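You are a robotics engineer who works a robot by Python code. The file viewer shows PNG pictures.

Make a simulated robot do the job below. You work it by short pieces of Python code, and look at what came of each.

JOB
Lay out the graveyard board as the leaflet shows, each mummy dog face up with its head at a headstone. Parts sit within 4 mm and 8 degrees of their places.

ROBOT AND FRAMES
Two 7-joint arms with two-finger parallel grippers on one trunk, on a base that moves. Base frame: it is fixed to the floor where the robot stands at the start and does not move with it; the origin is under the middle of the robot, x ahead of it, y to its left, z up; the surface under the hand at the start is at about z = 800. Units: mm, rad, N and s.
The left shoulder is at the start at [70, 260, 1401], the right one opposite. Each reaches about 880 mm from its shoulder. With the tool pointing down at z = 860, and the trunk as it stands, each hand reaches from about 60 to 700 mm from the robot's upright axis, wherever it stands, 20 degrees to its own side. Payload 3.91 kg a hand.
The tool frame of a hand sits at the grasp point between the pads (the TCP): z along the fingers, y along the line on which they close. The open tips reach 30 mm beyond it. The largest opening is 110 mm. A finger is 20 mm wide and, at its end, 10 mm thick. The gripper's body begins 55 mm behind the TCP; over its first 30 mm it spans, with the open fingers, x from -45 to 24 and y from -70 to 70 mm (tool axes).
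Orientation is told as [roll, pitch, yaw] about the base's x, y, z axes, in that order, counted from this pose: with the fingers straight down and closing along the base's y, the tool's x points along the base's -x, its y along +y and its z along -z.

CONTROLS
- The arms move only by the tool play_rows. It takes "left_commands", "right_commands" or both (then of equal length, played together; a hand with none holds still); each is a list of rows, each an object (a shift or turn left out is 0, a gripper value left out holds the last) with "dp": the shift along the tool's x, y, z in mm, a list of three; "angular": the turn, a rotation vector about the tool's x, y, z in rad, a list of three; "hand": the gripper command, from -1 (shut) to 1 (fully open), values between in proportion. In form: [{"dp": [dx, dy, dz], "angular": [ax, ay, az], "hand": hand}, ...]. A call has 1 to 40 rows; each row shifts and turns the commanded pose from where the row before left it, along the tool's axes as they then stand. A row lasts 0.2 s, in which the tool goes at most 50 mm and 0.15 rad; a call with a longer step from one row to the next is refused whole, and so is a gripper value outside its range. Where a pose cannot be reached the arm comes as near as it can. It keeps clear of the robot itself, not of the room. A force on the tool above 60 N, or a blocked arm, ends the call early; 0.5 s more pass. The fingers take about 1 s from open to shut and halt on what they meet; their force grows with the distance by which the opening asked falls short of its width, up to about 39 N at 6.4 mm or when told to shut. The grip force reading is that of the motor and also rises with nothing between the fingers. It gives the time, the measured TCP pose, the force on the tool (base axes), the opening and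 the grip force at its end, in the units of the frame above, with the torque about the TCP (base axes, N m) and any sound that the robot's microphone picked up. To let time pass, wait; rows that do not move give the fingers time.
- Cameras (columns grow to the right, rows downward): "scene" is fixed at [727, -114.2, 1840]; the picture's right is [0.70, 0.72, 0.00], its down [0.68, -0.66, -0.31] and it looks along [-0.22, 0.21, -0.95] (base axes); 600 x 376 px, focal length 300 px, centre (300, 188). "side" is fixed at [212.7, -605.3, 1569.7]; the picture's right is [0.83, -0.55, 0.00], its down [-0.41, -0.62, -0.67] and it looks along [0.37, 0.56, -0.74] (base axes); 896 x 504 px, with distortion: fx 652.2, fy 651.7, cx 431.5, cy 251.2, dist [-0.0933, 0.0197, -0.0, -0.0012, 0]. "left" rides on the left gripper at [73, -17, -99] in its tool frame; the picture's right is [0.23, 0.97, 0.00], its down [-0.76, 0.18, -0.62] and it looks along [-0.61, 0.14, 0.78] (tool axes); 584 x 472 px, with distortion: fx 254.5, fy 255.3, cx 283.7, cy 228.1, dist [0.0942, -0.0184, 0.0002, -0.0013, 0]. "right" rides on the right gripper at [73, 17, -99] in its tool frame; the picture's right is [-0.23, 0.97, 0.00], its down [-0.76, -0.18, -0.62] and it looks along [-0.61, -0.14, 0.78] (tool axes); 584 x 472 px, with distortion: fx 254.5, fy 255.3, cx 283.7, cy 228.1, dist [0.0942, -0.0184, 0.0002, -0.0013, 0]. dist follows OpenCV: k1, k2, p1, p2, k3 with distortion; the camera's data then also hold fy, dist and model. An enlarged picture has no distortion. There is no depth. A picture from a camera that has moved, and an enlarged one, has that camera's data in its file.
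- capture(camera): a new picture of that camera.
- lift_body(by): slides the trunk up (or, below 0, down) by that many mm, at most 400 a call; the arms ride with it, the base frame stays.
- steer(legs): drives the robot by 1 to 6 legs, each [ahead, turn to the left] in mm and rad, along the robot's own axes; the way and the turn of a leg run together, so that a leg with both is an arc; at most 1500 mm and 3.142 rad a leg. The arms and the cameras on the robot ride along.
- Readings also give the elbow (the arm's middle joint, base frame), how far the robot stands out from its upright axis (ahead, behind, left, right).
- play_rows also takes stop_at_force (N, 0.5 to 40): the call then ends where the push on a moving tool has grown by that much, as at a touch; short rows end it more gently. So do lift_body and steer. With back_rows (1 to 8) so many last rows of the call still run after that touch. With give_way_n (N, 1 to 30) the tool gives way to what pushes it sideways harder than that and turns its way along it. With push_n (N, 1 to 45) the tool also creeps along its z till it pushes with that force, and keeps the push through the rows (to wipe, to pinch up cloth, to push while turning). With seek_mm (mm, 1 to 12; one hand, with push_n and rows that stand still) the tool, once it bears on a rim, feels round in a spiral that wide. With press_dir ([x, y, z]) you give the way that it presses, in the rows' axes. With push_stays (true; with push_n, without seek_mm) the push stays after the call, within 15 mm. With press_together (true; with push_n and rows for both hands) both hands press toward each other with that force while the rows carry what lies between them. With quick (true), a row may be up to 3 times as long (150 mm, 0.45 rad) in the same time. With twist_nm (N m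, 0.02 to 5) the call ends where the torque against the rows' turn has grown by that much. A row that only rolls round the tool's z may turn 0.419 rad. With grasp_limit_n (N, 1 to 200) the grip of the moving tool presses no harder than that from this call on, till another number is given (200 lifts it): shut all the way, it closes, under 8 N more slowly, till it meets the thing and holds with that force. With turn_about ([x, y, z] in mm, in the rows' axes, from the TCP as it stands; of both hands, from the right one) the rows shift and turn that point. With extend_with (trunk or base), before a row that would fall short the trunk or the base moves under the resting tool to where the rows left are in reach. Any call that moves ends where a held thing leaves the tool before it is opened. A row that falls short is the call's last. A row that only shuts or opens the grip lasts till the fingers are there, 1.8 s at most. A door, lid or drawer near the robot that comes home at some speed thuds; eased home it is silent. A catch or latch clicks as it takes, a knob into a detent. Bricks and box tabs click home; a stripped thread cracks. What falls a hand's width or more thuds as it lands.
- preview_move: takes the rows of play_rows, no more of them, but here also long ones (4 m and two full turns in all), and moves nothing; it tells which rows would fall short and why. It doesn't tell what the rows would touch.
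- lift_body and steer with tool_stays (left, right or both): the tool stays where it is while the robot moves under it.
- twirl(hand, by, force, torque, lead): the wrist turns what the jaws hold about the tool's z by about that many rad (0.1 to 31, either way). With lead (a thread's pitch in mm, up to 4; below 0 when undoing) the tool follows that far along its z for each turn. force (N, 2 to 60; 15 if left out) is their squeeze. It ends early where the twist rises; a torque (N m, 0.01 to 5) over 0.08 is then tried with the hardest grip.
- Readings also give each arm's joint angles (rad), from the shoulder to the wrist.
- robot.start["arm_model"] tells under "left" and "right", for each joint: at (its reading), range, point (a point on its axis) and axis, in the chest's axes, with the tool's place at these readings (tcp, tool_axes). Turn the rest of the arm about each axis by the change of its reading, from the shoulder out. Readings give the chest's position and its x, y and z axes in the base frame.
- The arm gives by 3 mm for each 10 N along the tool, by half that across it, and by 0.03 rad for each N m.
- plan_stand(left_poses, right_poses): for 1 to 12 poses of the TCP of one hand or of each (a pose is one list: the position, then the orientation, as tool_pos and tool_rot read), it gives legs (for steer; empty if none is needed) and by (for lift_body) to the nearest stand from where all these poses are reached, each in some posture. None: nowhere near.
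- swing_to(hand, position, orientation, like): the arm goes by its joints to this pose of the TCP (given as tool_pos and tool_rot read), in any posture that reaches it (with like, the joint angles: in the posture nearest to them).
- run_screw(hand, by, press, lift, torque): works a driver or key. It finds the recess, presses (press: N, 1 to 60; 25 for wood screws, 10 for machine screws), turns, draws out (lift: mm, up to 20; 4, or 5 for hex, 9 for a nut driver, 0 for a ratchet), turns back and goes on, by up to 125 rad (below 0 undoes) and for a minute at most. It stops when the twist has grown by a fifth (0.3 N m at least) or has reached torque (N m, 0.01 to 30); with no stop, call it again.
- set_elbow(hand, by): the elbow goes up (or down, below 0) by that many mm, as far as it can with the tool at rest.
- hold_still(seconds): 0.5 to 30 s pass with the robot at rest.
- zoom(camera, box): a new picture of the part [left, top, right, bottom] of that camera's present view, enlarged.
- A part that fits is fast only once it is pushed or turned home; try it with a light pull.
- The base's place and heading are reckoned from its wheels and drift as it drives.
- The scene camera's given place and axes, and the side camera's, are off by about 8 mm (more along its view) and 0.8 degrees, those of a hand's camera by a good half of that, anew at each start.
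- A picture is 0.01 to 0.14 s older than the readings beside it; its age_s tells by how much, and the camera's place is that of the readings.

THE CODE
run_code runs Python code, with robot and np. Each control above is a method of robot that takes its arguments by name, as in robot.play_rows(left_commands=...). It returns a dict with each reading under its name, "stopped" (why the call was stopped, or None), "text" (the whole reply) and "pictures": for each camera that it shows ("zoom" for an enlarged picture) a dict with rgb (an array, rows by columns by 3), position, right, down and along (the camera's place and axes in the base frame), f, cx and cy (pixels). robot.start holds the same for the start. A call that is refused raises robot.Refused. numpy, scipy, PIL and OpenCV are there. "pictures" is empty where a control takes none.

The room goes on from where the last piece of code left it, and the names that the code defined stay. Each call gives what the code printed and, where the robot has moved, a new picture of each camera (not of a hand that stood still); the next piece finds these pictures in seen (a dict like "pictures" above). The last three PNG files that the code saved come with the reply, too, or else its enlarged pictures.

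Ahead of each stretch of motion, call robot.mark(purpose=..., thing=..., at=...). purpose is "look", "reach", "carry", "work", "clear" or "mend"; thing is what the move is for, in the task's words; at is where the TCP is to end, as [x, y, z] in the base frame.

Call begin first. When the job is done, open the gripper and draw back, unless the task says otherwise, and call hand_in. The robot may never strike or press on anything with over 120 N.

Request:
begin()

```text
The code runs in /workdir/runs/start0.
time_s: 0.0
left_tool_pos: [395.0, 352.0, 1150.1]
left_tool_rot: [0.001, -0.001, 0.001]
left_force: [0.1, 0.0, 0.6]
left_ft_torque: [0.01, -0.02, 0.01]
left_grip_width: 110.0
left_grasp_force: 0.0
left_joint angles: [1.909, -0.41, 1.986, 2.306, 1.162, 0.051, 2.871]
left_elbow: [411.1, 136.9, 1506.0]
right_tool_pos: [383.6, -54.5, 1146.1]
right_tool_rot: [0.001, -0.001, 0.0]
right_force: [-0.1, 0.0, -0.4]
right_ft_torque: [-0.02, 0.05, -0.01]
right_grip_width: 109.9
right_grasp_force: 0.1
right_joint angles: [1.751, 0.12, -1.751, 2.143, -1.34, 0.066, -2.698]
right_elbow: [444.5, -275.8, 1465.4]
trunk travel left (down, up): [-911.0, 29.0]
robot x, y, heading: [-0.7, 0.6, -0.002]
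stands out: [516.0, 284.0, 421.0, 349.0]
chest position: [0.3, -0.1, 1400.8]
chest axes: [[1.0, 0.0, -0.0002], [0.0, 1.0, 0.0], [0.0002, 0.0, 1.0]]
at 0 s; pictures: scene, right, left, side
```

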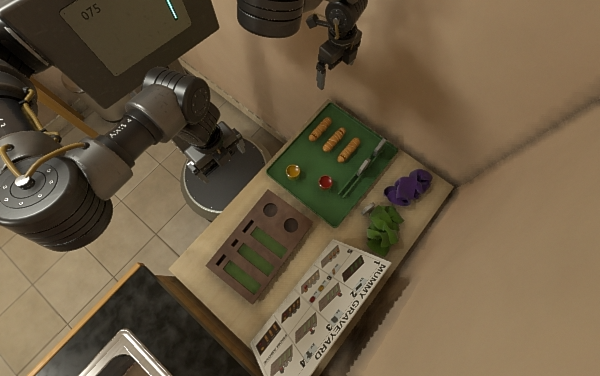

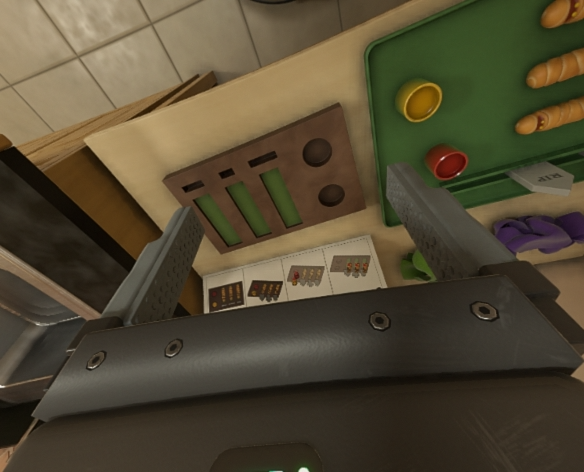

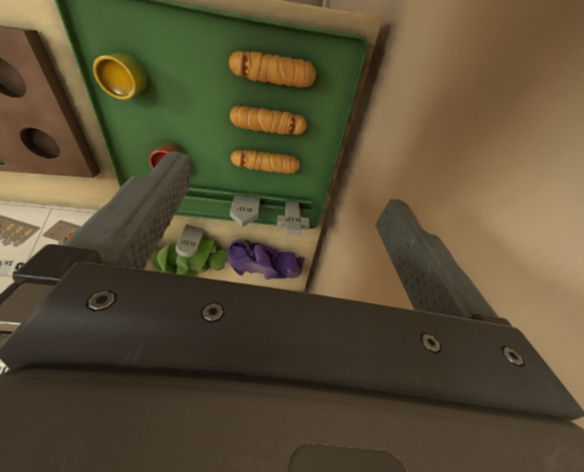

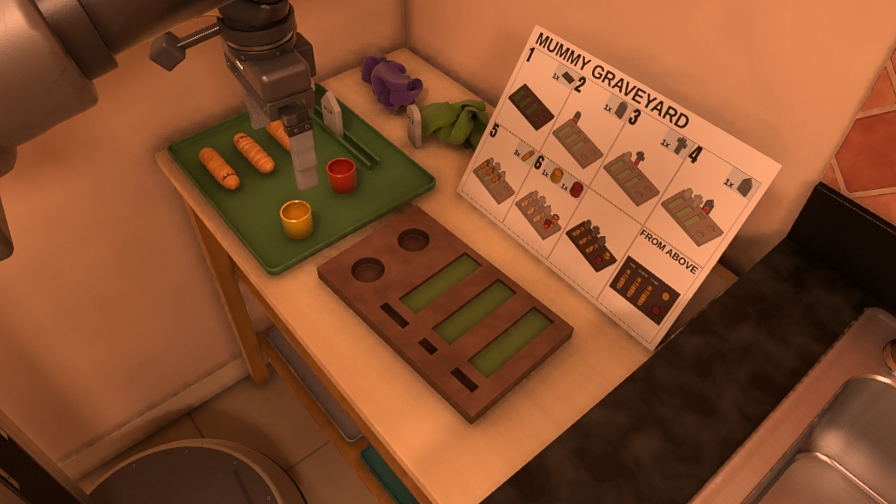

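```python
from PIL import Image
import cv2
def sv(p,name):
    Image.fromarray(np.asarray(p['rgb']).astype(np.uint8)).save(name)
def zm(cam,box,name):
    r=robot.zoom(camera=cam,box=box); p=r['pictures']['zoom']; sv(p,name); return p
z1=zm('side',[450,15,790,355],'a.png')
z2=zm('side',[490,50,650,190],'b.png')
z3=zm('side',[590,110,770,260],'c.png')
print({k:(v if k!='rgb' else v.shape) for k,v in z1.items()})
print(robot.start.keys())
print(robot.start['arm_model'])
```

```text
{'position': array([ 212.7, -605.3, 1569.7]), 'right': array([ 0.8349, -0.5504,  0.    ]), 'down': array([-0.4092, -0.6206, -0.6689]), 'along': array([ 0.3682,  0.5584, -0.7434]), 'f': 932.2, 'cx': 180.4, 'cy': 352.1, 'age_s': 0.04, 'rgb': (506, 896, 3)}
dict_keys(['stopped', 'text', 'time_s', 'left_tool_pos', 'left_tool_rot', 'left_force', 'left_ft_torque', 'left_grip_width', 'left_grasp_force', 'left_joint angles', 'left_elbow', 'right_tool_pos', 'right_tool_rot', 'right_force', 'right_ft_torque', 'right_grip_width', 'right_grasp_force', 'right_joint angles', 'right_elbow', 'trunk travel left (down, up)', 'robot x, y, heading', 'stands out', 'chest position', 'chest axes', 'pictures', 'arm_model'])
{'left': {'at': [1.90887, -0.40998, 1.98671, 2.30575, 1.16187, 0.05096, 2.87124], 'range': [[-1.15192, 2.96706], [-0.40143, 2.56563], [-2.56563, 2.56563], [0.03491, 2.51327], [-1.46608, 1.46608], [-2.00713, 2.00713], [-3.00197, 3.00197]], 'point': [[69.7, 187.7, 0.1], [69.7, 260.1, 0.1], [168.0, 214.8, 34.6], [412.0, 135.3, 107.2], [389.4, 350.0, 16.6], [393.3, 351.1, -60.8], [393.3, 351.1, -115.8]], 'axis': [[0.0, -1.0, 0.0], [-0.3318, 0.0, 0.9434], [-0.8652, 0.3986, -0.3043], [-0.1516, 0.3705, 0.9164], [-0.9624, -0.2669, -0.0513], [-0.2672, 0.9636, 0.0001], [-0.0002, -0.0001, 1.0]], 'slides': [False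, False, False, False, False, False, False], 'tcp': [393.3, 351.1, -250.8], 'tool_axes': [[-1.0, -0.0002, -0.0002], [-0.0002, 1.0, 0.0001], [0.0002, 0.0001, -1.0]]}, 'right': {'at': [1.75126, 0.12025, -1.75144, 2.14239, -1.34111, 0.06597, -2.69845], 'range': [[-1.15192, 2.96706], [-0.40143, 2.56563], [-2.56563, 2.56563], [0.03491, 2.51327], [-1.46608, 1.46608], [-2.00713, 2.00713], [-3.00197, 3.00197]], 'point': [[69.7, -187.8, 0.1], [69.7, -260.2, 0.1], [180.6, -273.8, 20.3], [443.9, -275.3, 62.8], [378.2, -56.4, 12.1], [382.8, -54.2, -65.3], [382.8, -54.2, -120.3]], 'axis': [[0.0, -1.0, 0.0], [0.1797, 0.0, -0.9837], [0.9766, -0.1199, 0.1784], [-0.1556, 0.1783, 0.9716], [0.9016, 0.4275, 0.066], [-0.4284, 0.9036, -0.0001], [0.0001, 0.0, -1.0]], 'slides': [False, False, False, False, False, False, False], 'tcp': [382.9, -54.2, -255.3], 'tool_axes': [[-1.0, 0.0005, -0.0001], [0.0005, 1.0, 0.0], [0.0001, 0.0, -1.0]]}}
at 0 s; pictures: a.png, b.png, c.png
```

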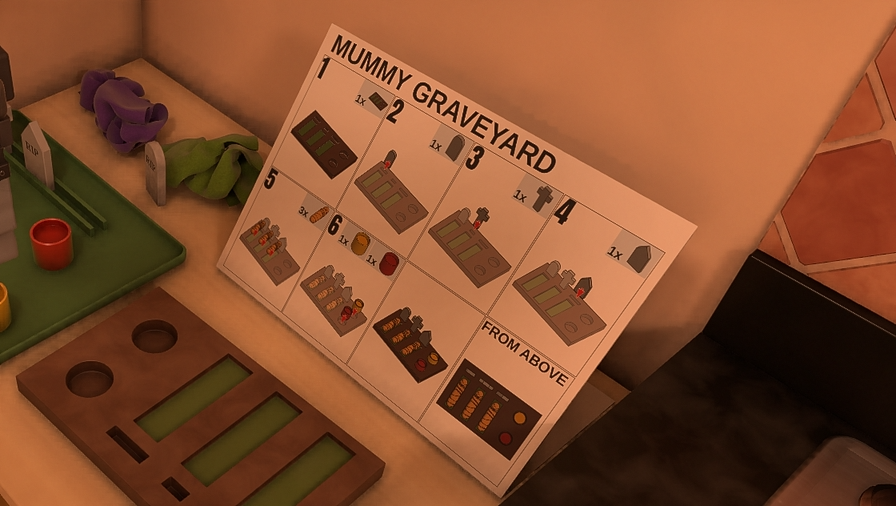

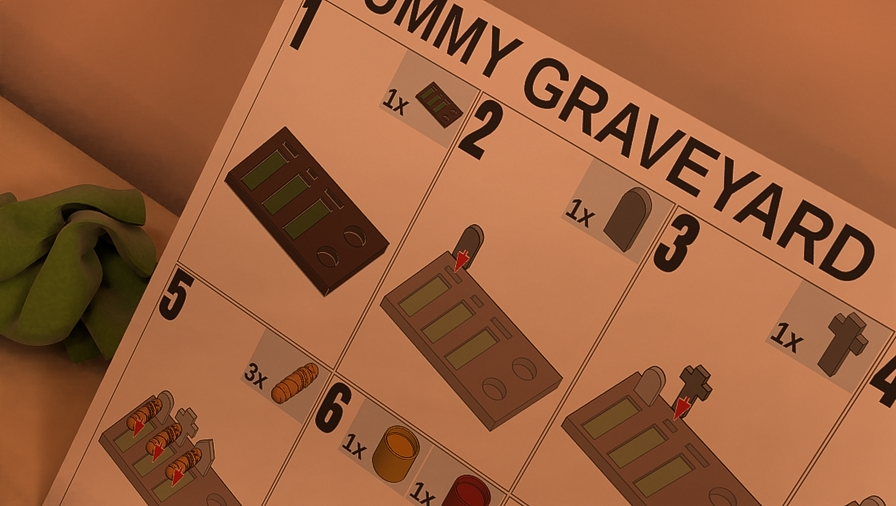

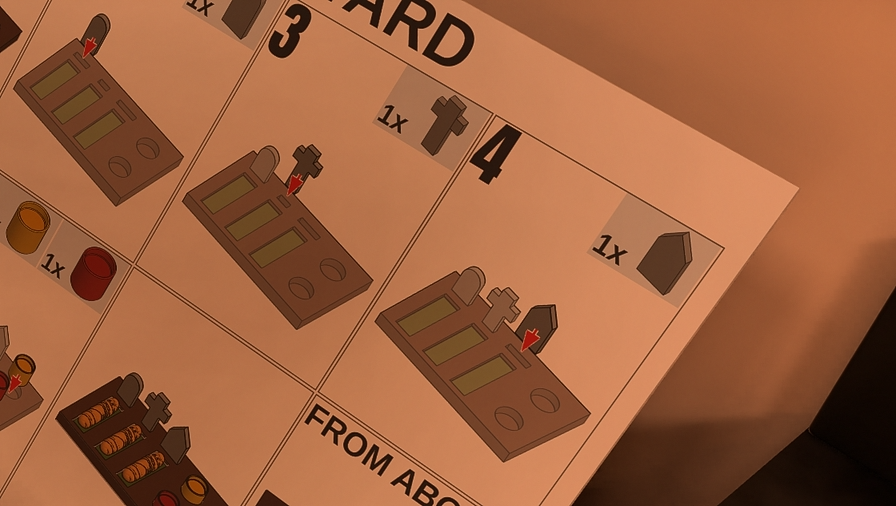

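```python
z1=zm('side',[460,130,590,250],'a.png')
z2=zm('side',[550,205,640,280],'b.png')
z3=zm('side',[600,245,690,330],'c.png')
```

```text
at 0 s; pictures: a.png, b.png, c.png
```

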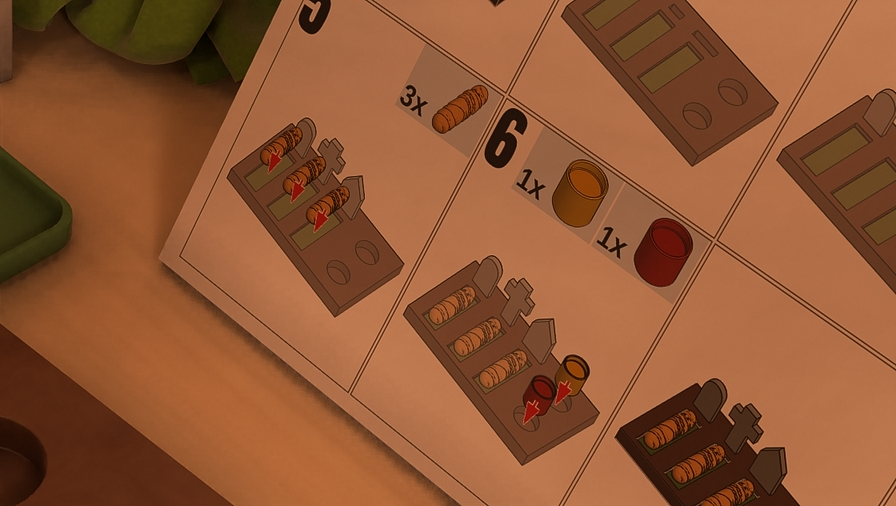

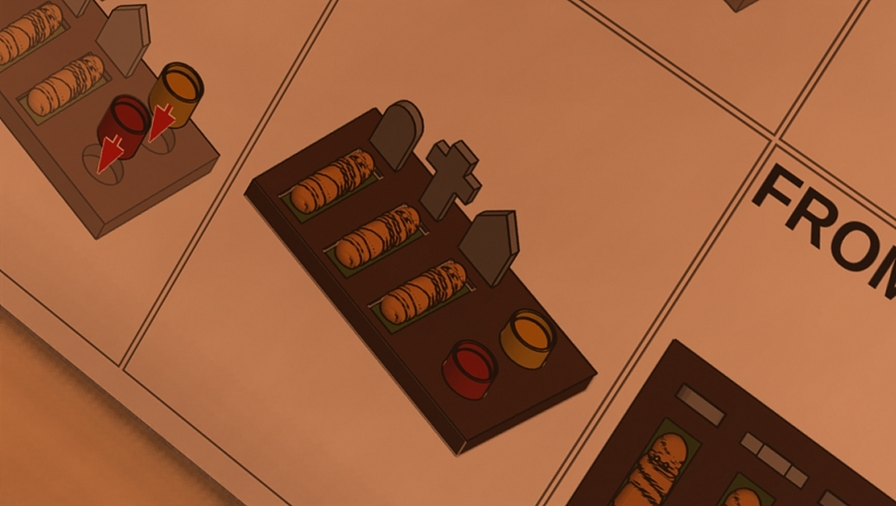

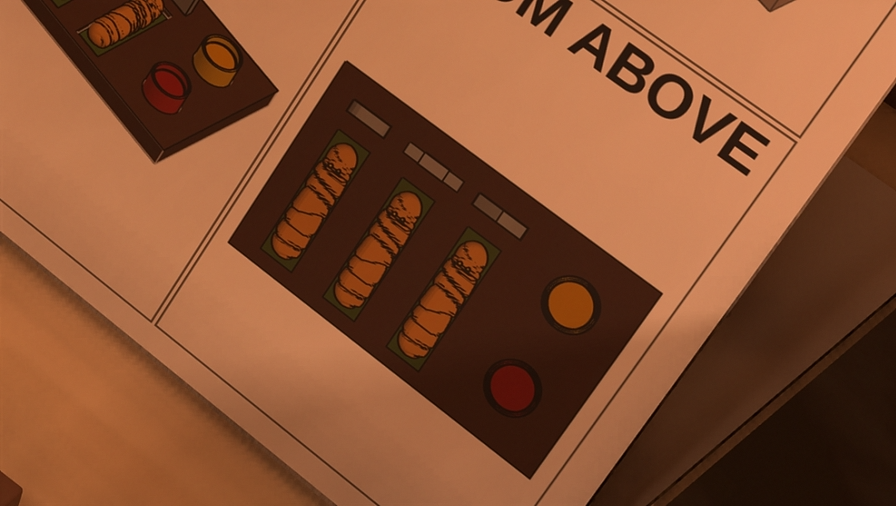

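```python
z1=zm('side',[160,70,450,280],'a.png')
z2=zm('side',[305,195,585,430],'b.png')
z3=zm('scene',[255,95,445,260],'c.png')
```

```text
at 0 s; pictures: a.png, b.png, c.png
```

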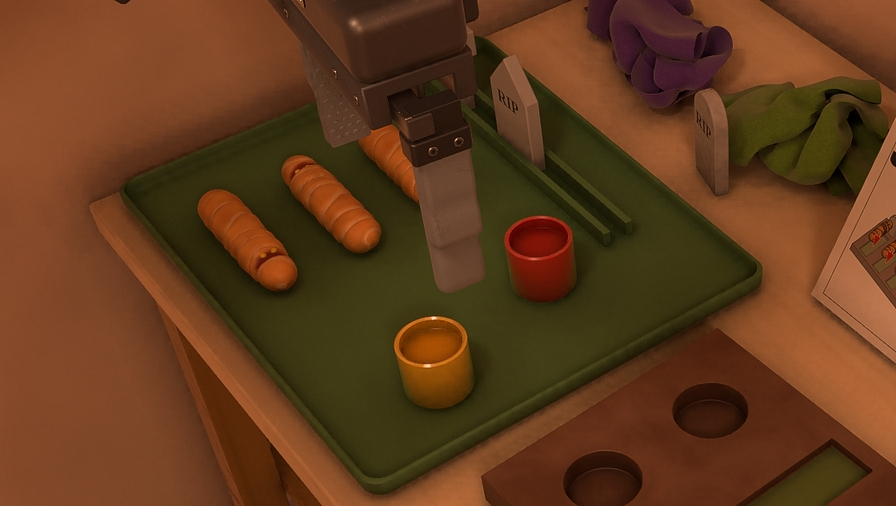

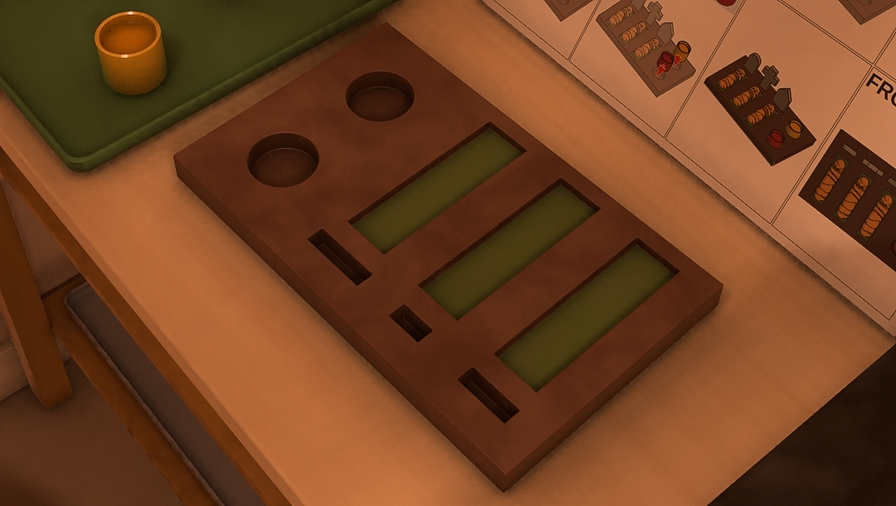

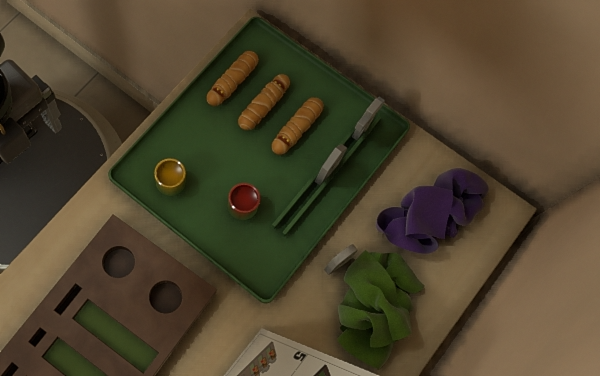

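```python
z1=zm('left',[140,170,330,290],'a.png')
z2=zm('left',[200,30,350,190],'b.png')
z3=zm('right',[150,90,380,265],'c.png')
for c in ['scene','side','left','right']:
    print(c,{k:(v if k!='rgb' else v.shape) for k,v in robot.start['pictures'][c].items()})
```

```text
scene {'position': array([ 727. , -114.2, 1840. ]), 'right': array([0.6971, 0.717 , 0.    ]), 'down': array([ 0.6822, -0.6633, -0.3076]), 'along': array([-0.2205,  0.2144, -0.9515]), 'f': 299.7, 'cx': 300.0, 'cy': 188.0, 'age_s': 0.031, 'rgb': (376, 600, 3)}
side {'position': array([ 212.7, -605.3, 1569.7]), 'right': array([ 0.8349, -0.5504,  0.    ]), 'down': array([-0.4092, -0.6206, -0.6689]), 'along': array([ 0.3682,  0.5584, -0.7434]), 'f': 652.2, 'cx': 431.5, 'cy': 251.2, 'fy': 651.7, 'dist': array([-0.0933,  0.0197, -0.    , -0.0012,  0.    ]), 'model': 'radial', 'age_s': 0.04, 'rgb': (504, 896, 3)}
left {'position': array([ 319.4,  334.1, 1247.8]), 'right': array([-0.227 ,  0.9739, -0.0011]), 'down': array([0.762 , 0.1784, 0.6225]), 'along': array([ 0.6065,  0.1405, -0.7826]), 'f': 254.5, 'cx': 283.7, 'cy': 228.1, 'fy': 255.3, 'dist': array([ 0.0942, -0.0184,  0.0002, -0.0013,  0.    ]), 'model': 'radial', 'age_s': 0.028, 'rgb': (472, 584, 3)}
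right {'position': array([ 309.1,  -37.8, 1244. ]), 'right': array([ 2.269e-01,  9.739e-01, -7.000e-04]), 'down': array([ 0.7616, -0.1771,  0.6233]), 'along': array([ 0.607 , -0.142 , -0.7819]), 'f': 254.5, 'cx': 283.7, 'cy': 228.1, 'fy': 255.3, 'dist': array([ 0.0942, -0.0184,  0.0002, -0.0013,  0.    ]), 'model': 'radial', 'age_s': 0.046, 'rgb': (472, 584, 3)}
at 0 s; pictures: a.png, b.png, c.png
```

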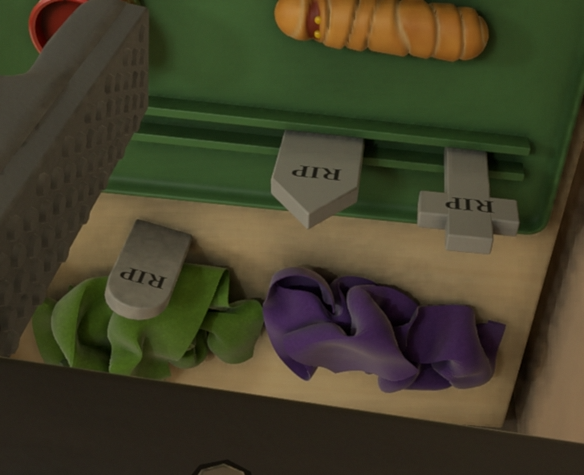

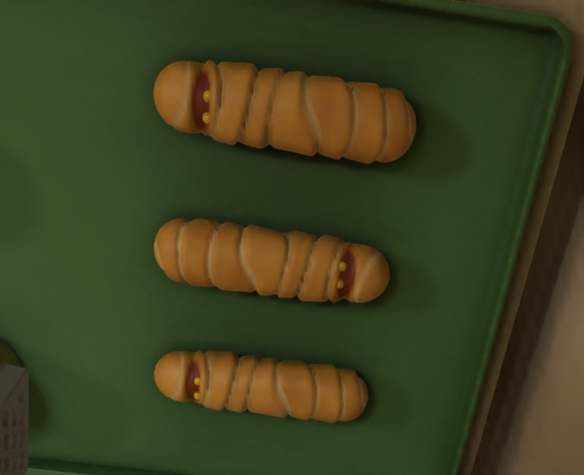

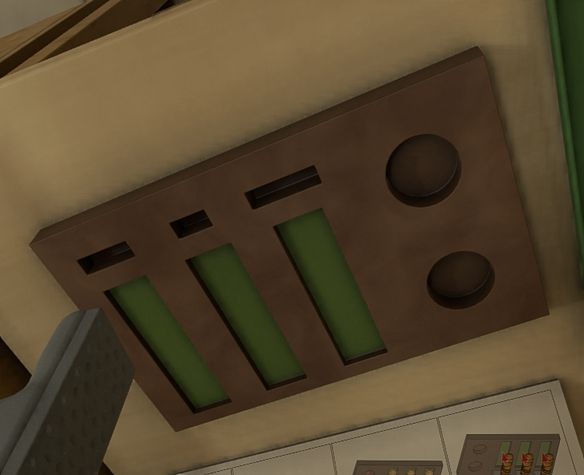

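```python
z4=zm('scene',[345,130,405,185],'a.png')
z5=zm('scene',[345,185,405,235],'b.png')
z6=zm('side',[375,90,465,160],'c.png')
```

```text
at 0 s; pictures: a.png, b.png, c.png
```

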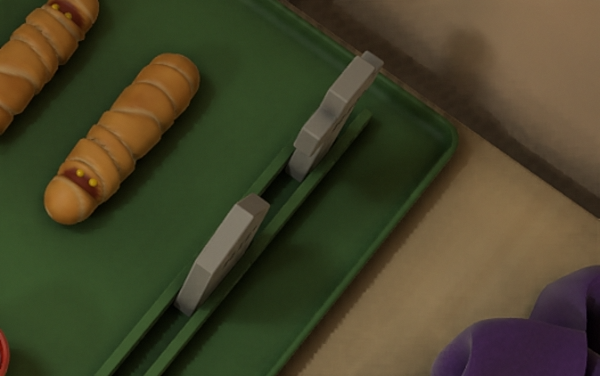

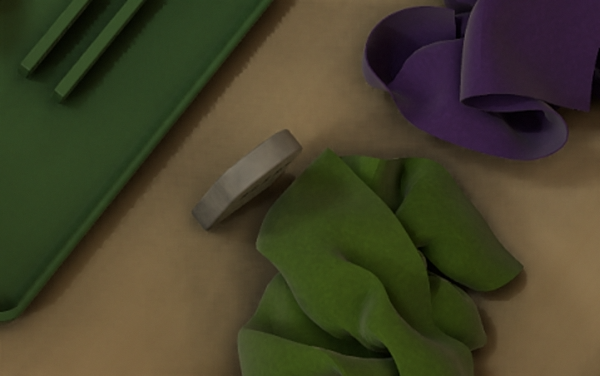

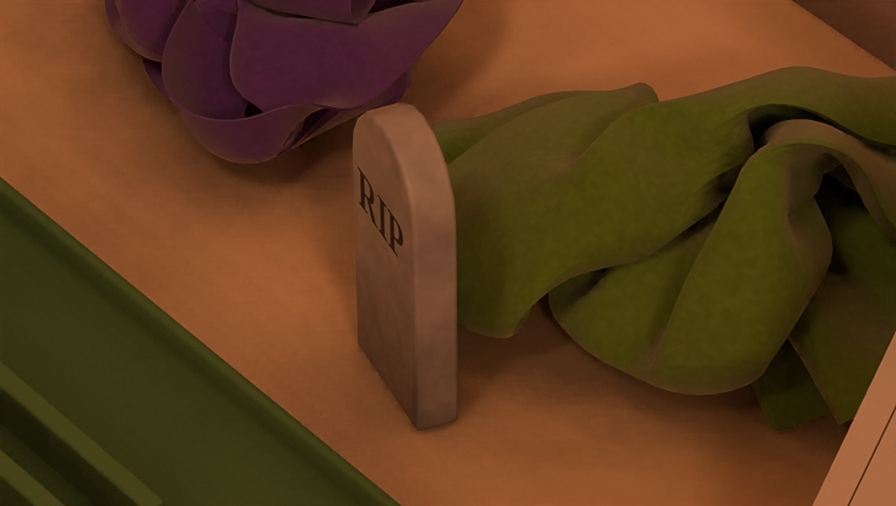

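```python
from scipy.spatial.transform import Rotation as Rot
from scipy.optimize import least_squares
def axes(p): return np.array([p['right'],p['down'],p['along']],float)  # rows
def ray(p,uv):
    uv=np.array(uv,float)
    if 'dist' in p and p.get('dist') is not None:
        K=np.array([[p['f'],0,p['cx']],[0,p.get('fy',p['f']),p['cy']],[0,0,1.]])
        n=cv2.undistortPoints(uv.reshape(1,1,2),K,np.array(p['dist'],float)).ravel()
    else:
        n=np.array([(uv[0]-p['cx'])/p['f'],(uv[1]-p['cy'])/p.get('fy',p['f'])])
    d=axes(p).T@np.array([n[0],n[1],1.]); return np.array(p['position'],float),d/np.linalg.norm(d)
def onz(p,uv,z):
    o,d=ray(p,uv); return o+d*(z-o[2])/d[2]
def tri(obs):
    A=np.zeros((3,3));b=np.zeros(3);rs=[]
    for p,uv in obs:
        o,d=ray(p,uv); M=np.eye(3)-np.outer(d,d);A+=M;b+=M@o;rs.append((o,M))
    X=np.linalg.solve(A,b); return X,[float(np.linalg.norm(M@(X-o))) for o,M in rs]
def proj(p,X):
    X=np.atleast_2d(np.array(X,float)); c=(X-p['position'])@axes(p).T
    x=c[:,0]/c[:,2];y=c[:,1]/c[:,2]
    if 'dist' in p and p.get('dist') is not None:
        k1,k2,p1,p2,k3=p['dist'];r2=x*x+y*y;s=1+k1*r2+k2*r2**2+k3*r2**3
        x,y=x*s+2*p1*x*y+p2*(r2+2*x*x),y*s+p1*(r2+2*y*y)+2*p2*x*y
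    return np.stack([p['f']*x+p['cx'],p.get('fy',p['f'])*y+p['cy']],1)
def bright(p,name,g=0.6,scale=1):
    a=np.asarray(p['rgb']).astype(float)/255; a=a/np.percentile(a,99.5,axis=(0,1)); a=np.clip(a,0,1)**g
    im=Image.fromarray((a*255).astype(np.uint8))
    if scale!=1: im=im.resize((int(im.width*scale),int(im.height*scale)),Image.LANCZOS)
    im.save(name)
np.set_printoptions(precision=2,suppress=True,linewidth=150)
a=robot.zoom(camera='scene',box=[358,198,380,216])['pictures']['zoom'];bright(a,'a.png')
b=robot.zoom(camera='scene',box=[352,152,378,178])['pictures']['zoom'];bright(b,'b.png')
Zb_scene=robot.zoom(camera='scene',box=[200,185,320,310])['pictures']['zoom'];bright(Zb_scene,'c.png',scale=2)
```

```text
at 0 s; pictures: a.png, b.png, c.png
```

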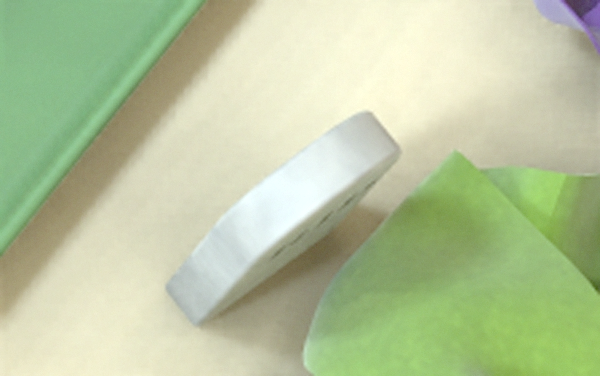

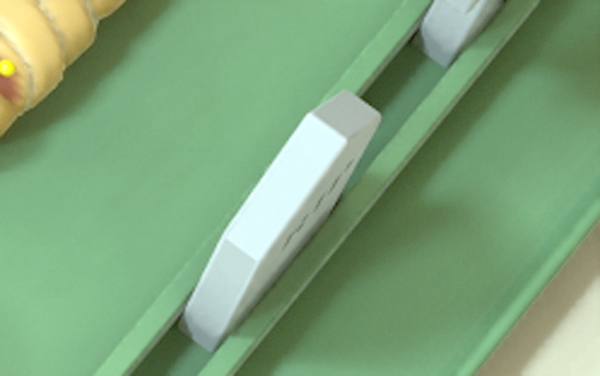

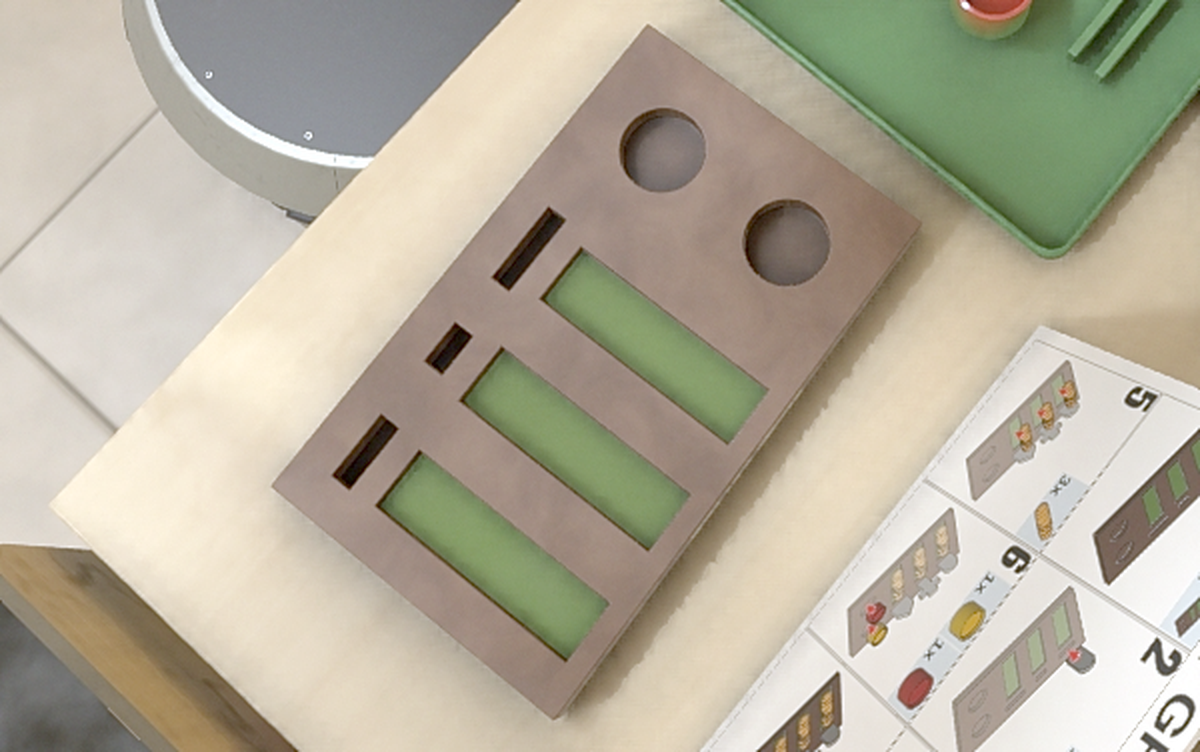

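```python
def Z(cam,box): 
    p=robot.zoom(camera=cam,box=box)['pictures']['zoom']; p['cam']=cam; return p
Zb_scene['cam']='scene'
Zb_side=Z('side',[305,195,585,430]);bright(Zb_side,'a.png',scale=2)
Zb_right=Z('right',[150,90,380,265]);bright(Zb_right,'b.png',scale=2)
Zb_left=Z('left',[0,10,200,200]);bright(Zb_left,'c.png',scale=2)
```

```text
at 0 s; pictures: a.png, b.png, c.png
```

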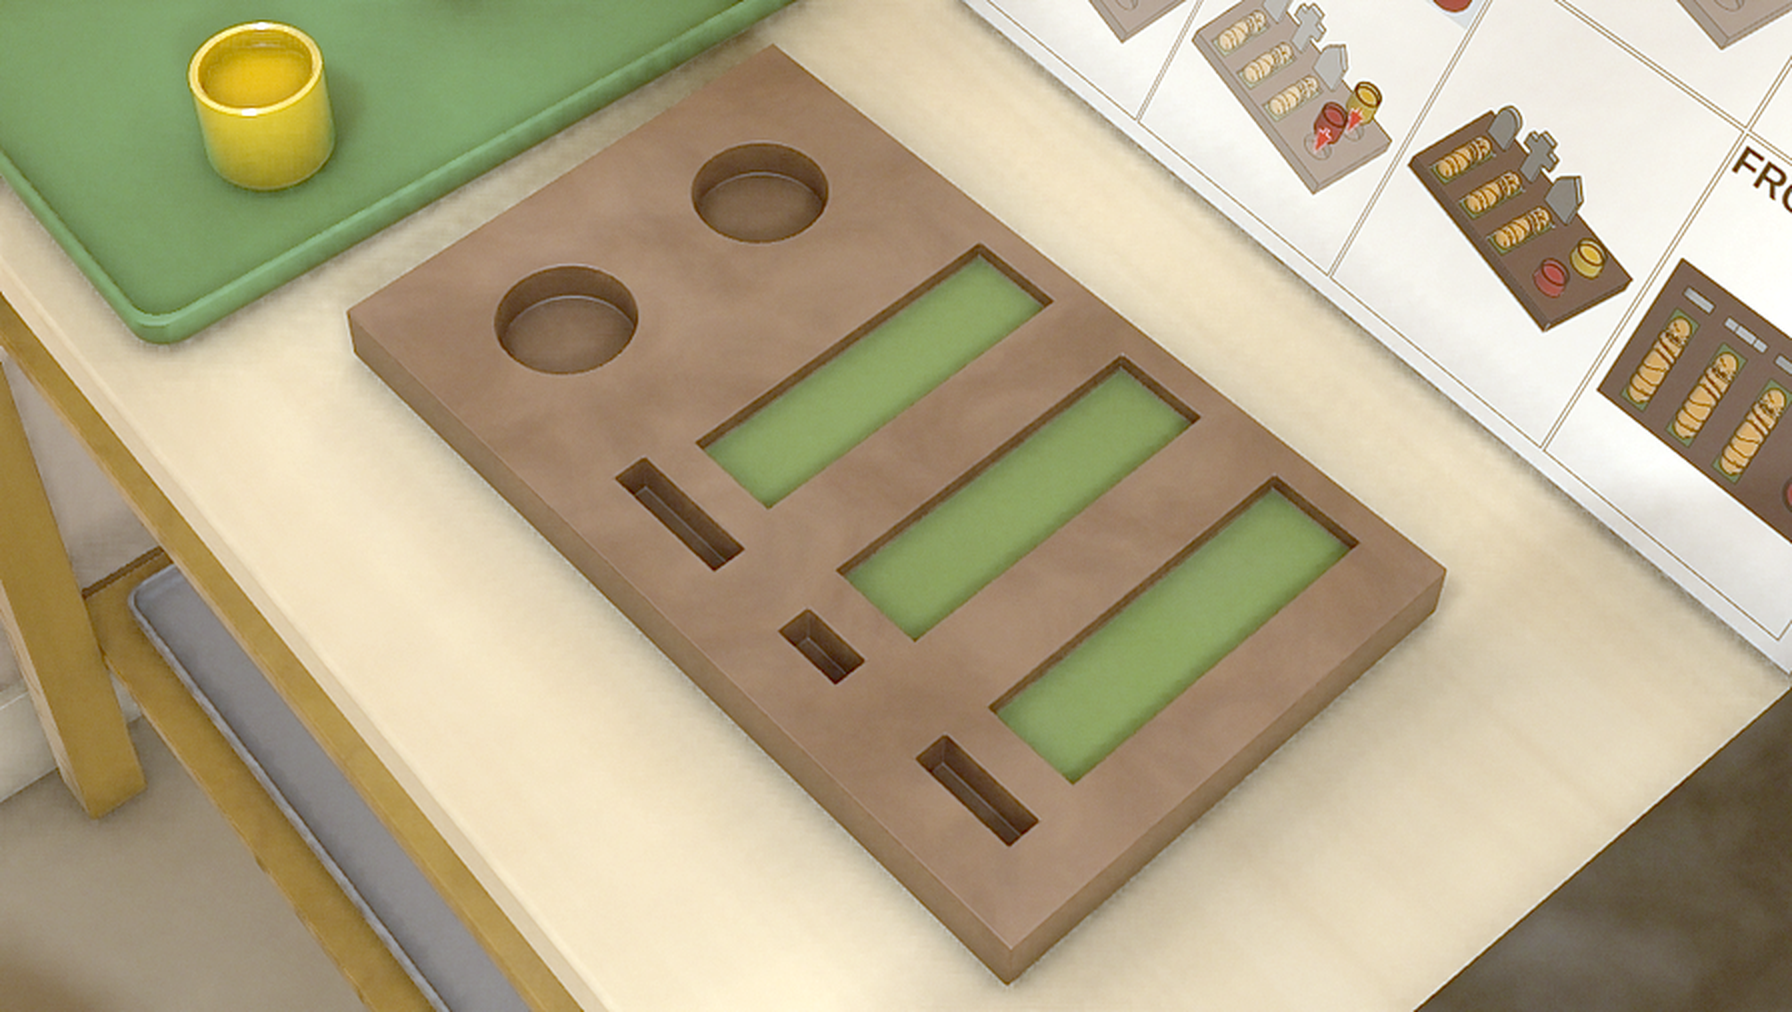

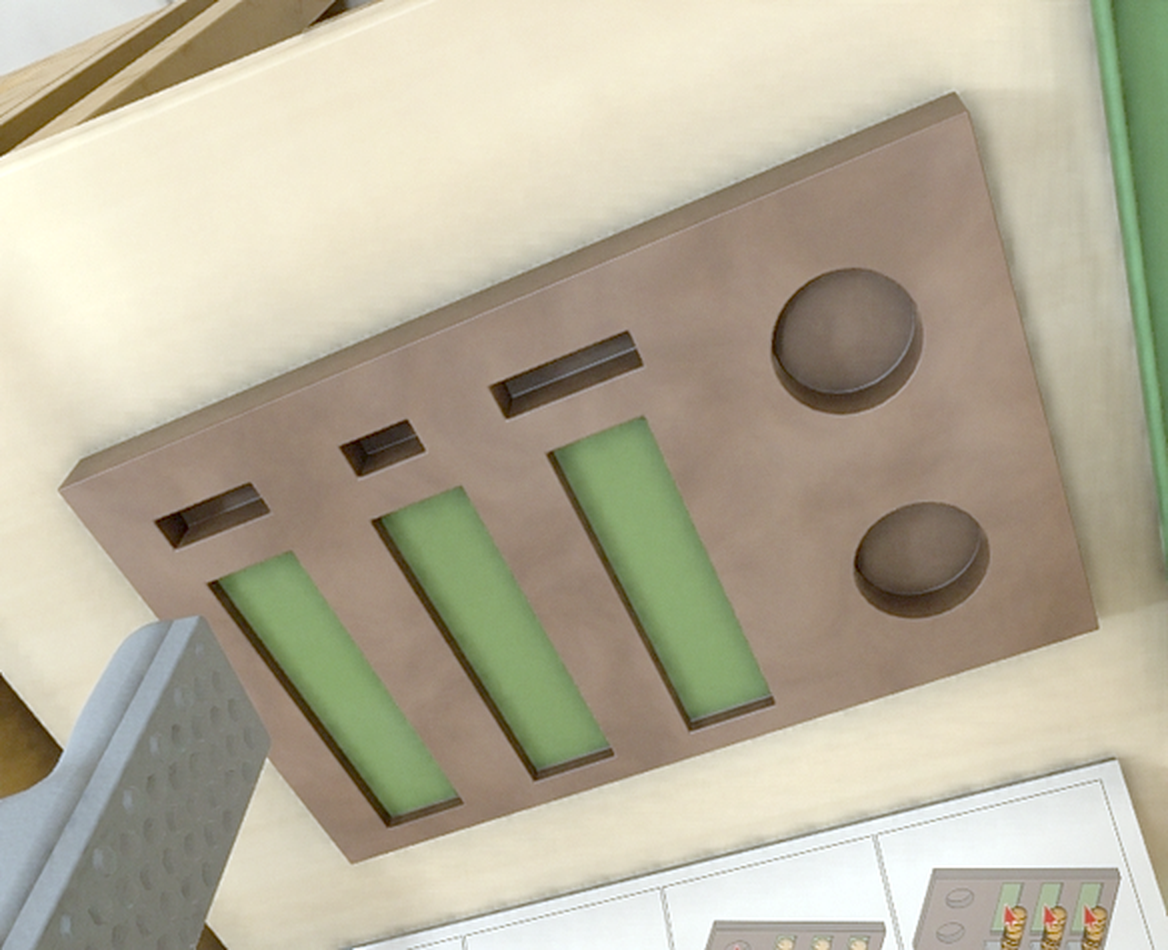

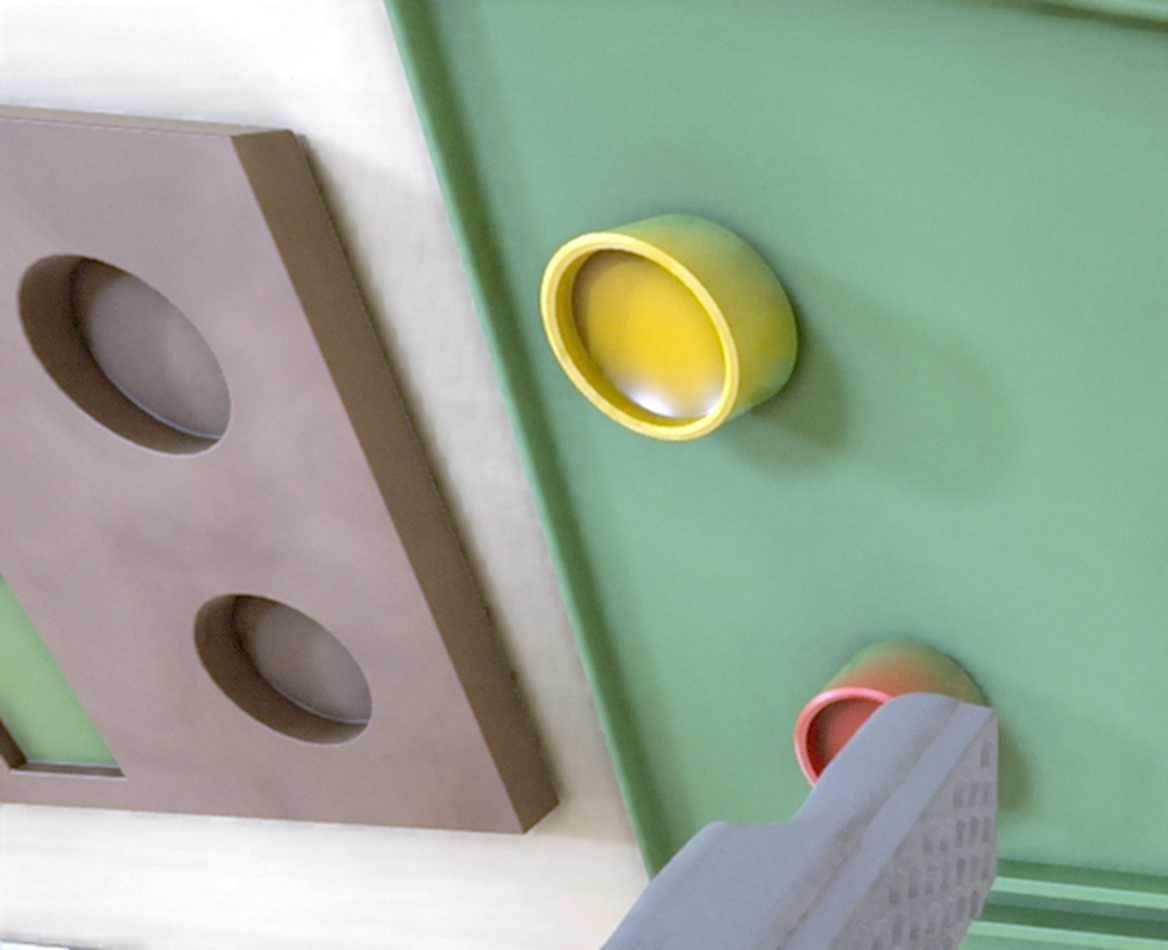

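```python
Zs_scene=Z('scene',[335,130,400,220]);bright(Zs_scene,'a.png',scale=3)
Zs_side=Z('side',[300,75,440,180]);bright(Zs_side,'b.png',scale=2)
Zs_left=Z('left',[168,160,320,270]);bright(Zs_left,'c.png',scale=3)
```

```text
at 0 s; pictures: a.png, b.png, c.png
```

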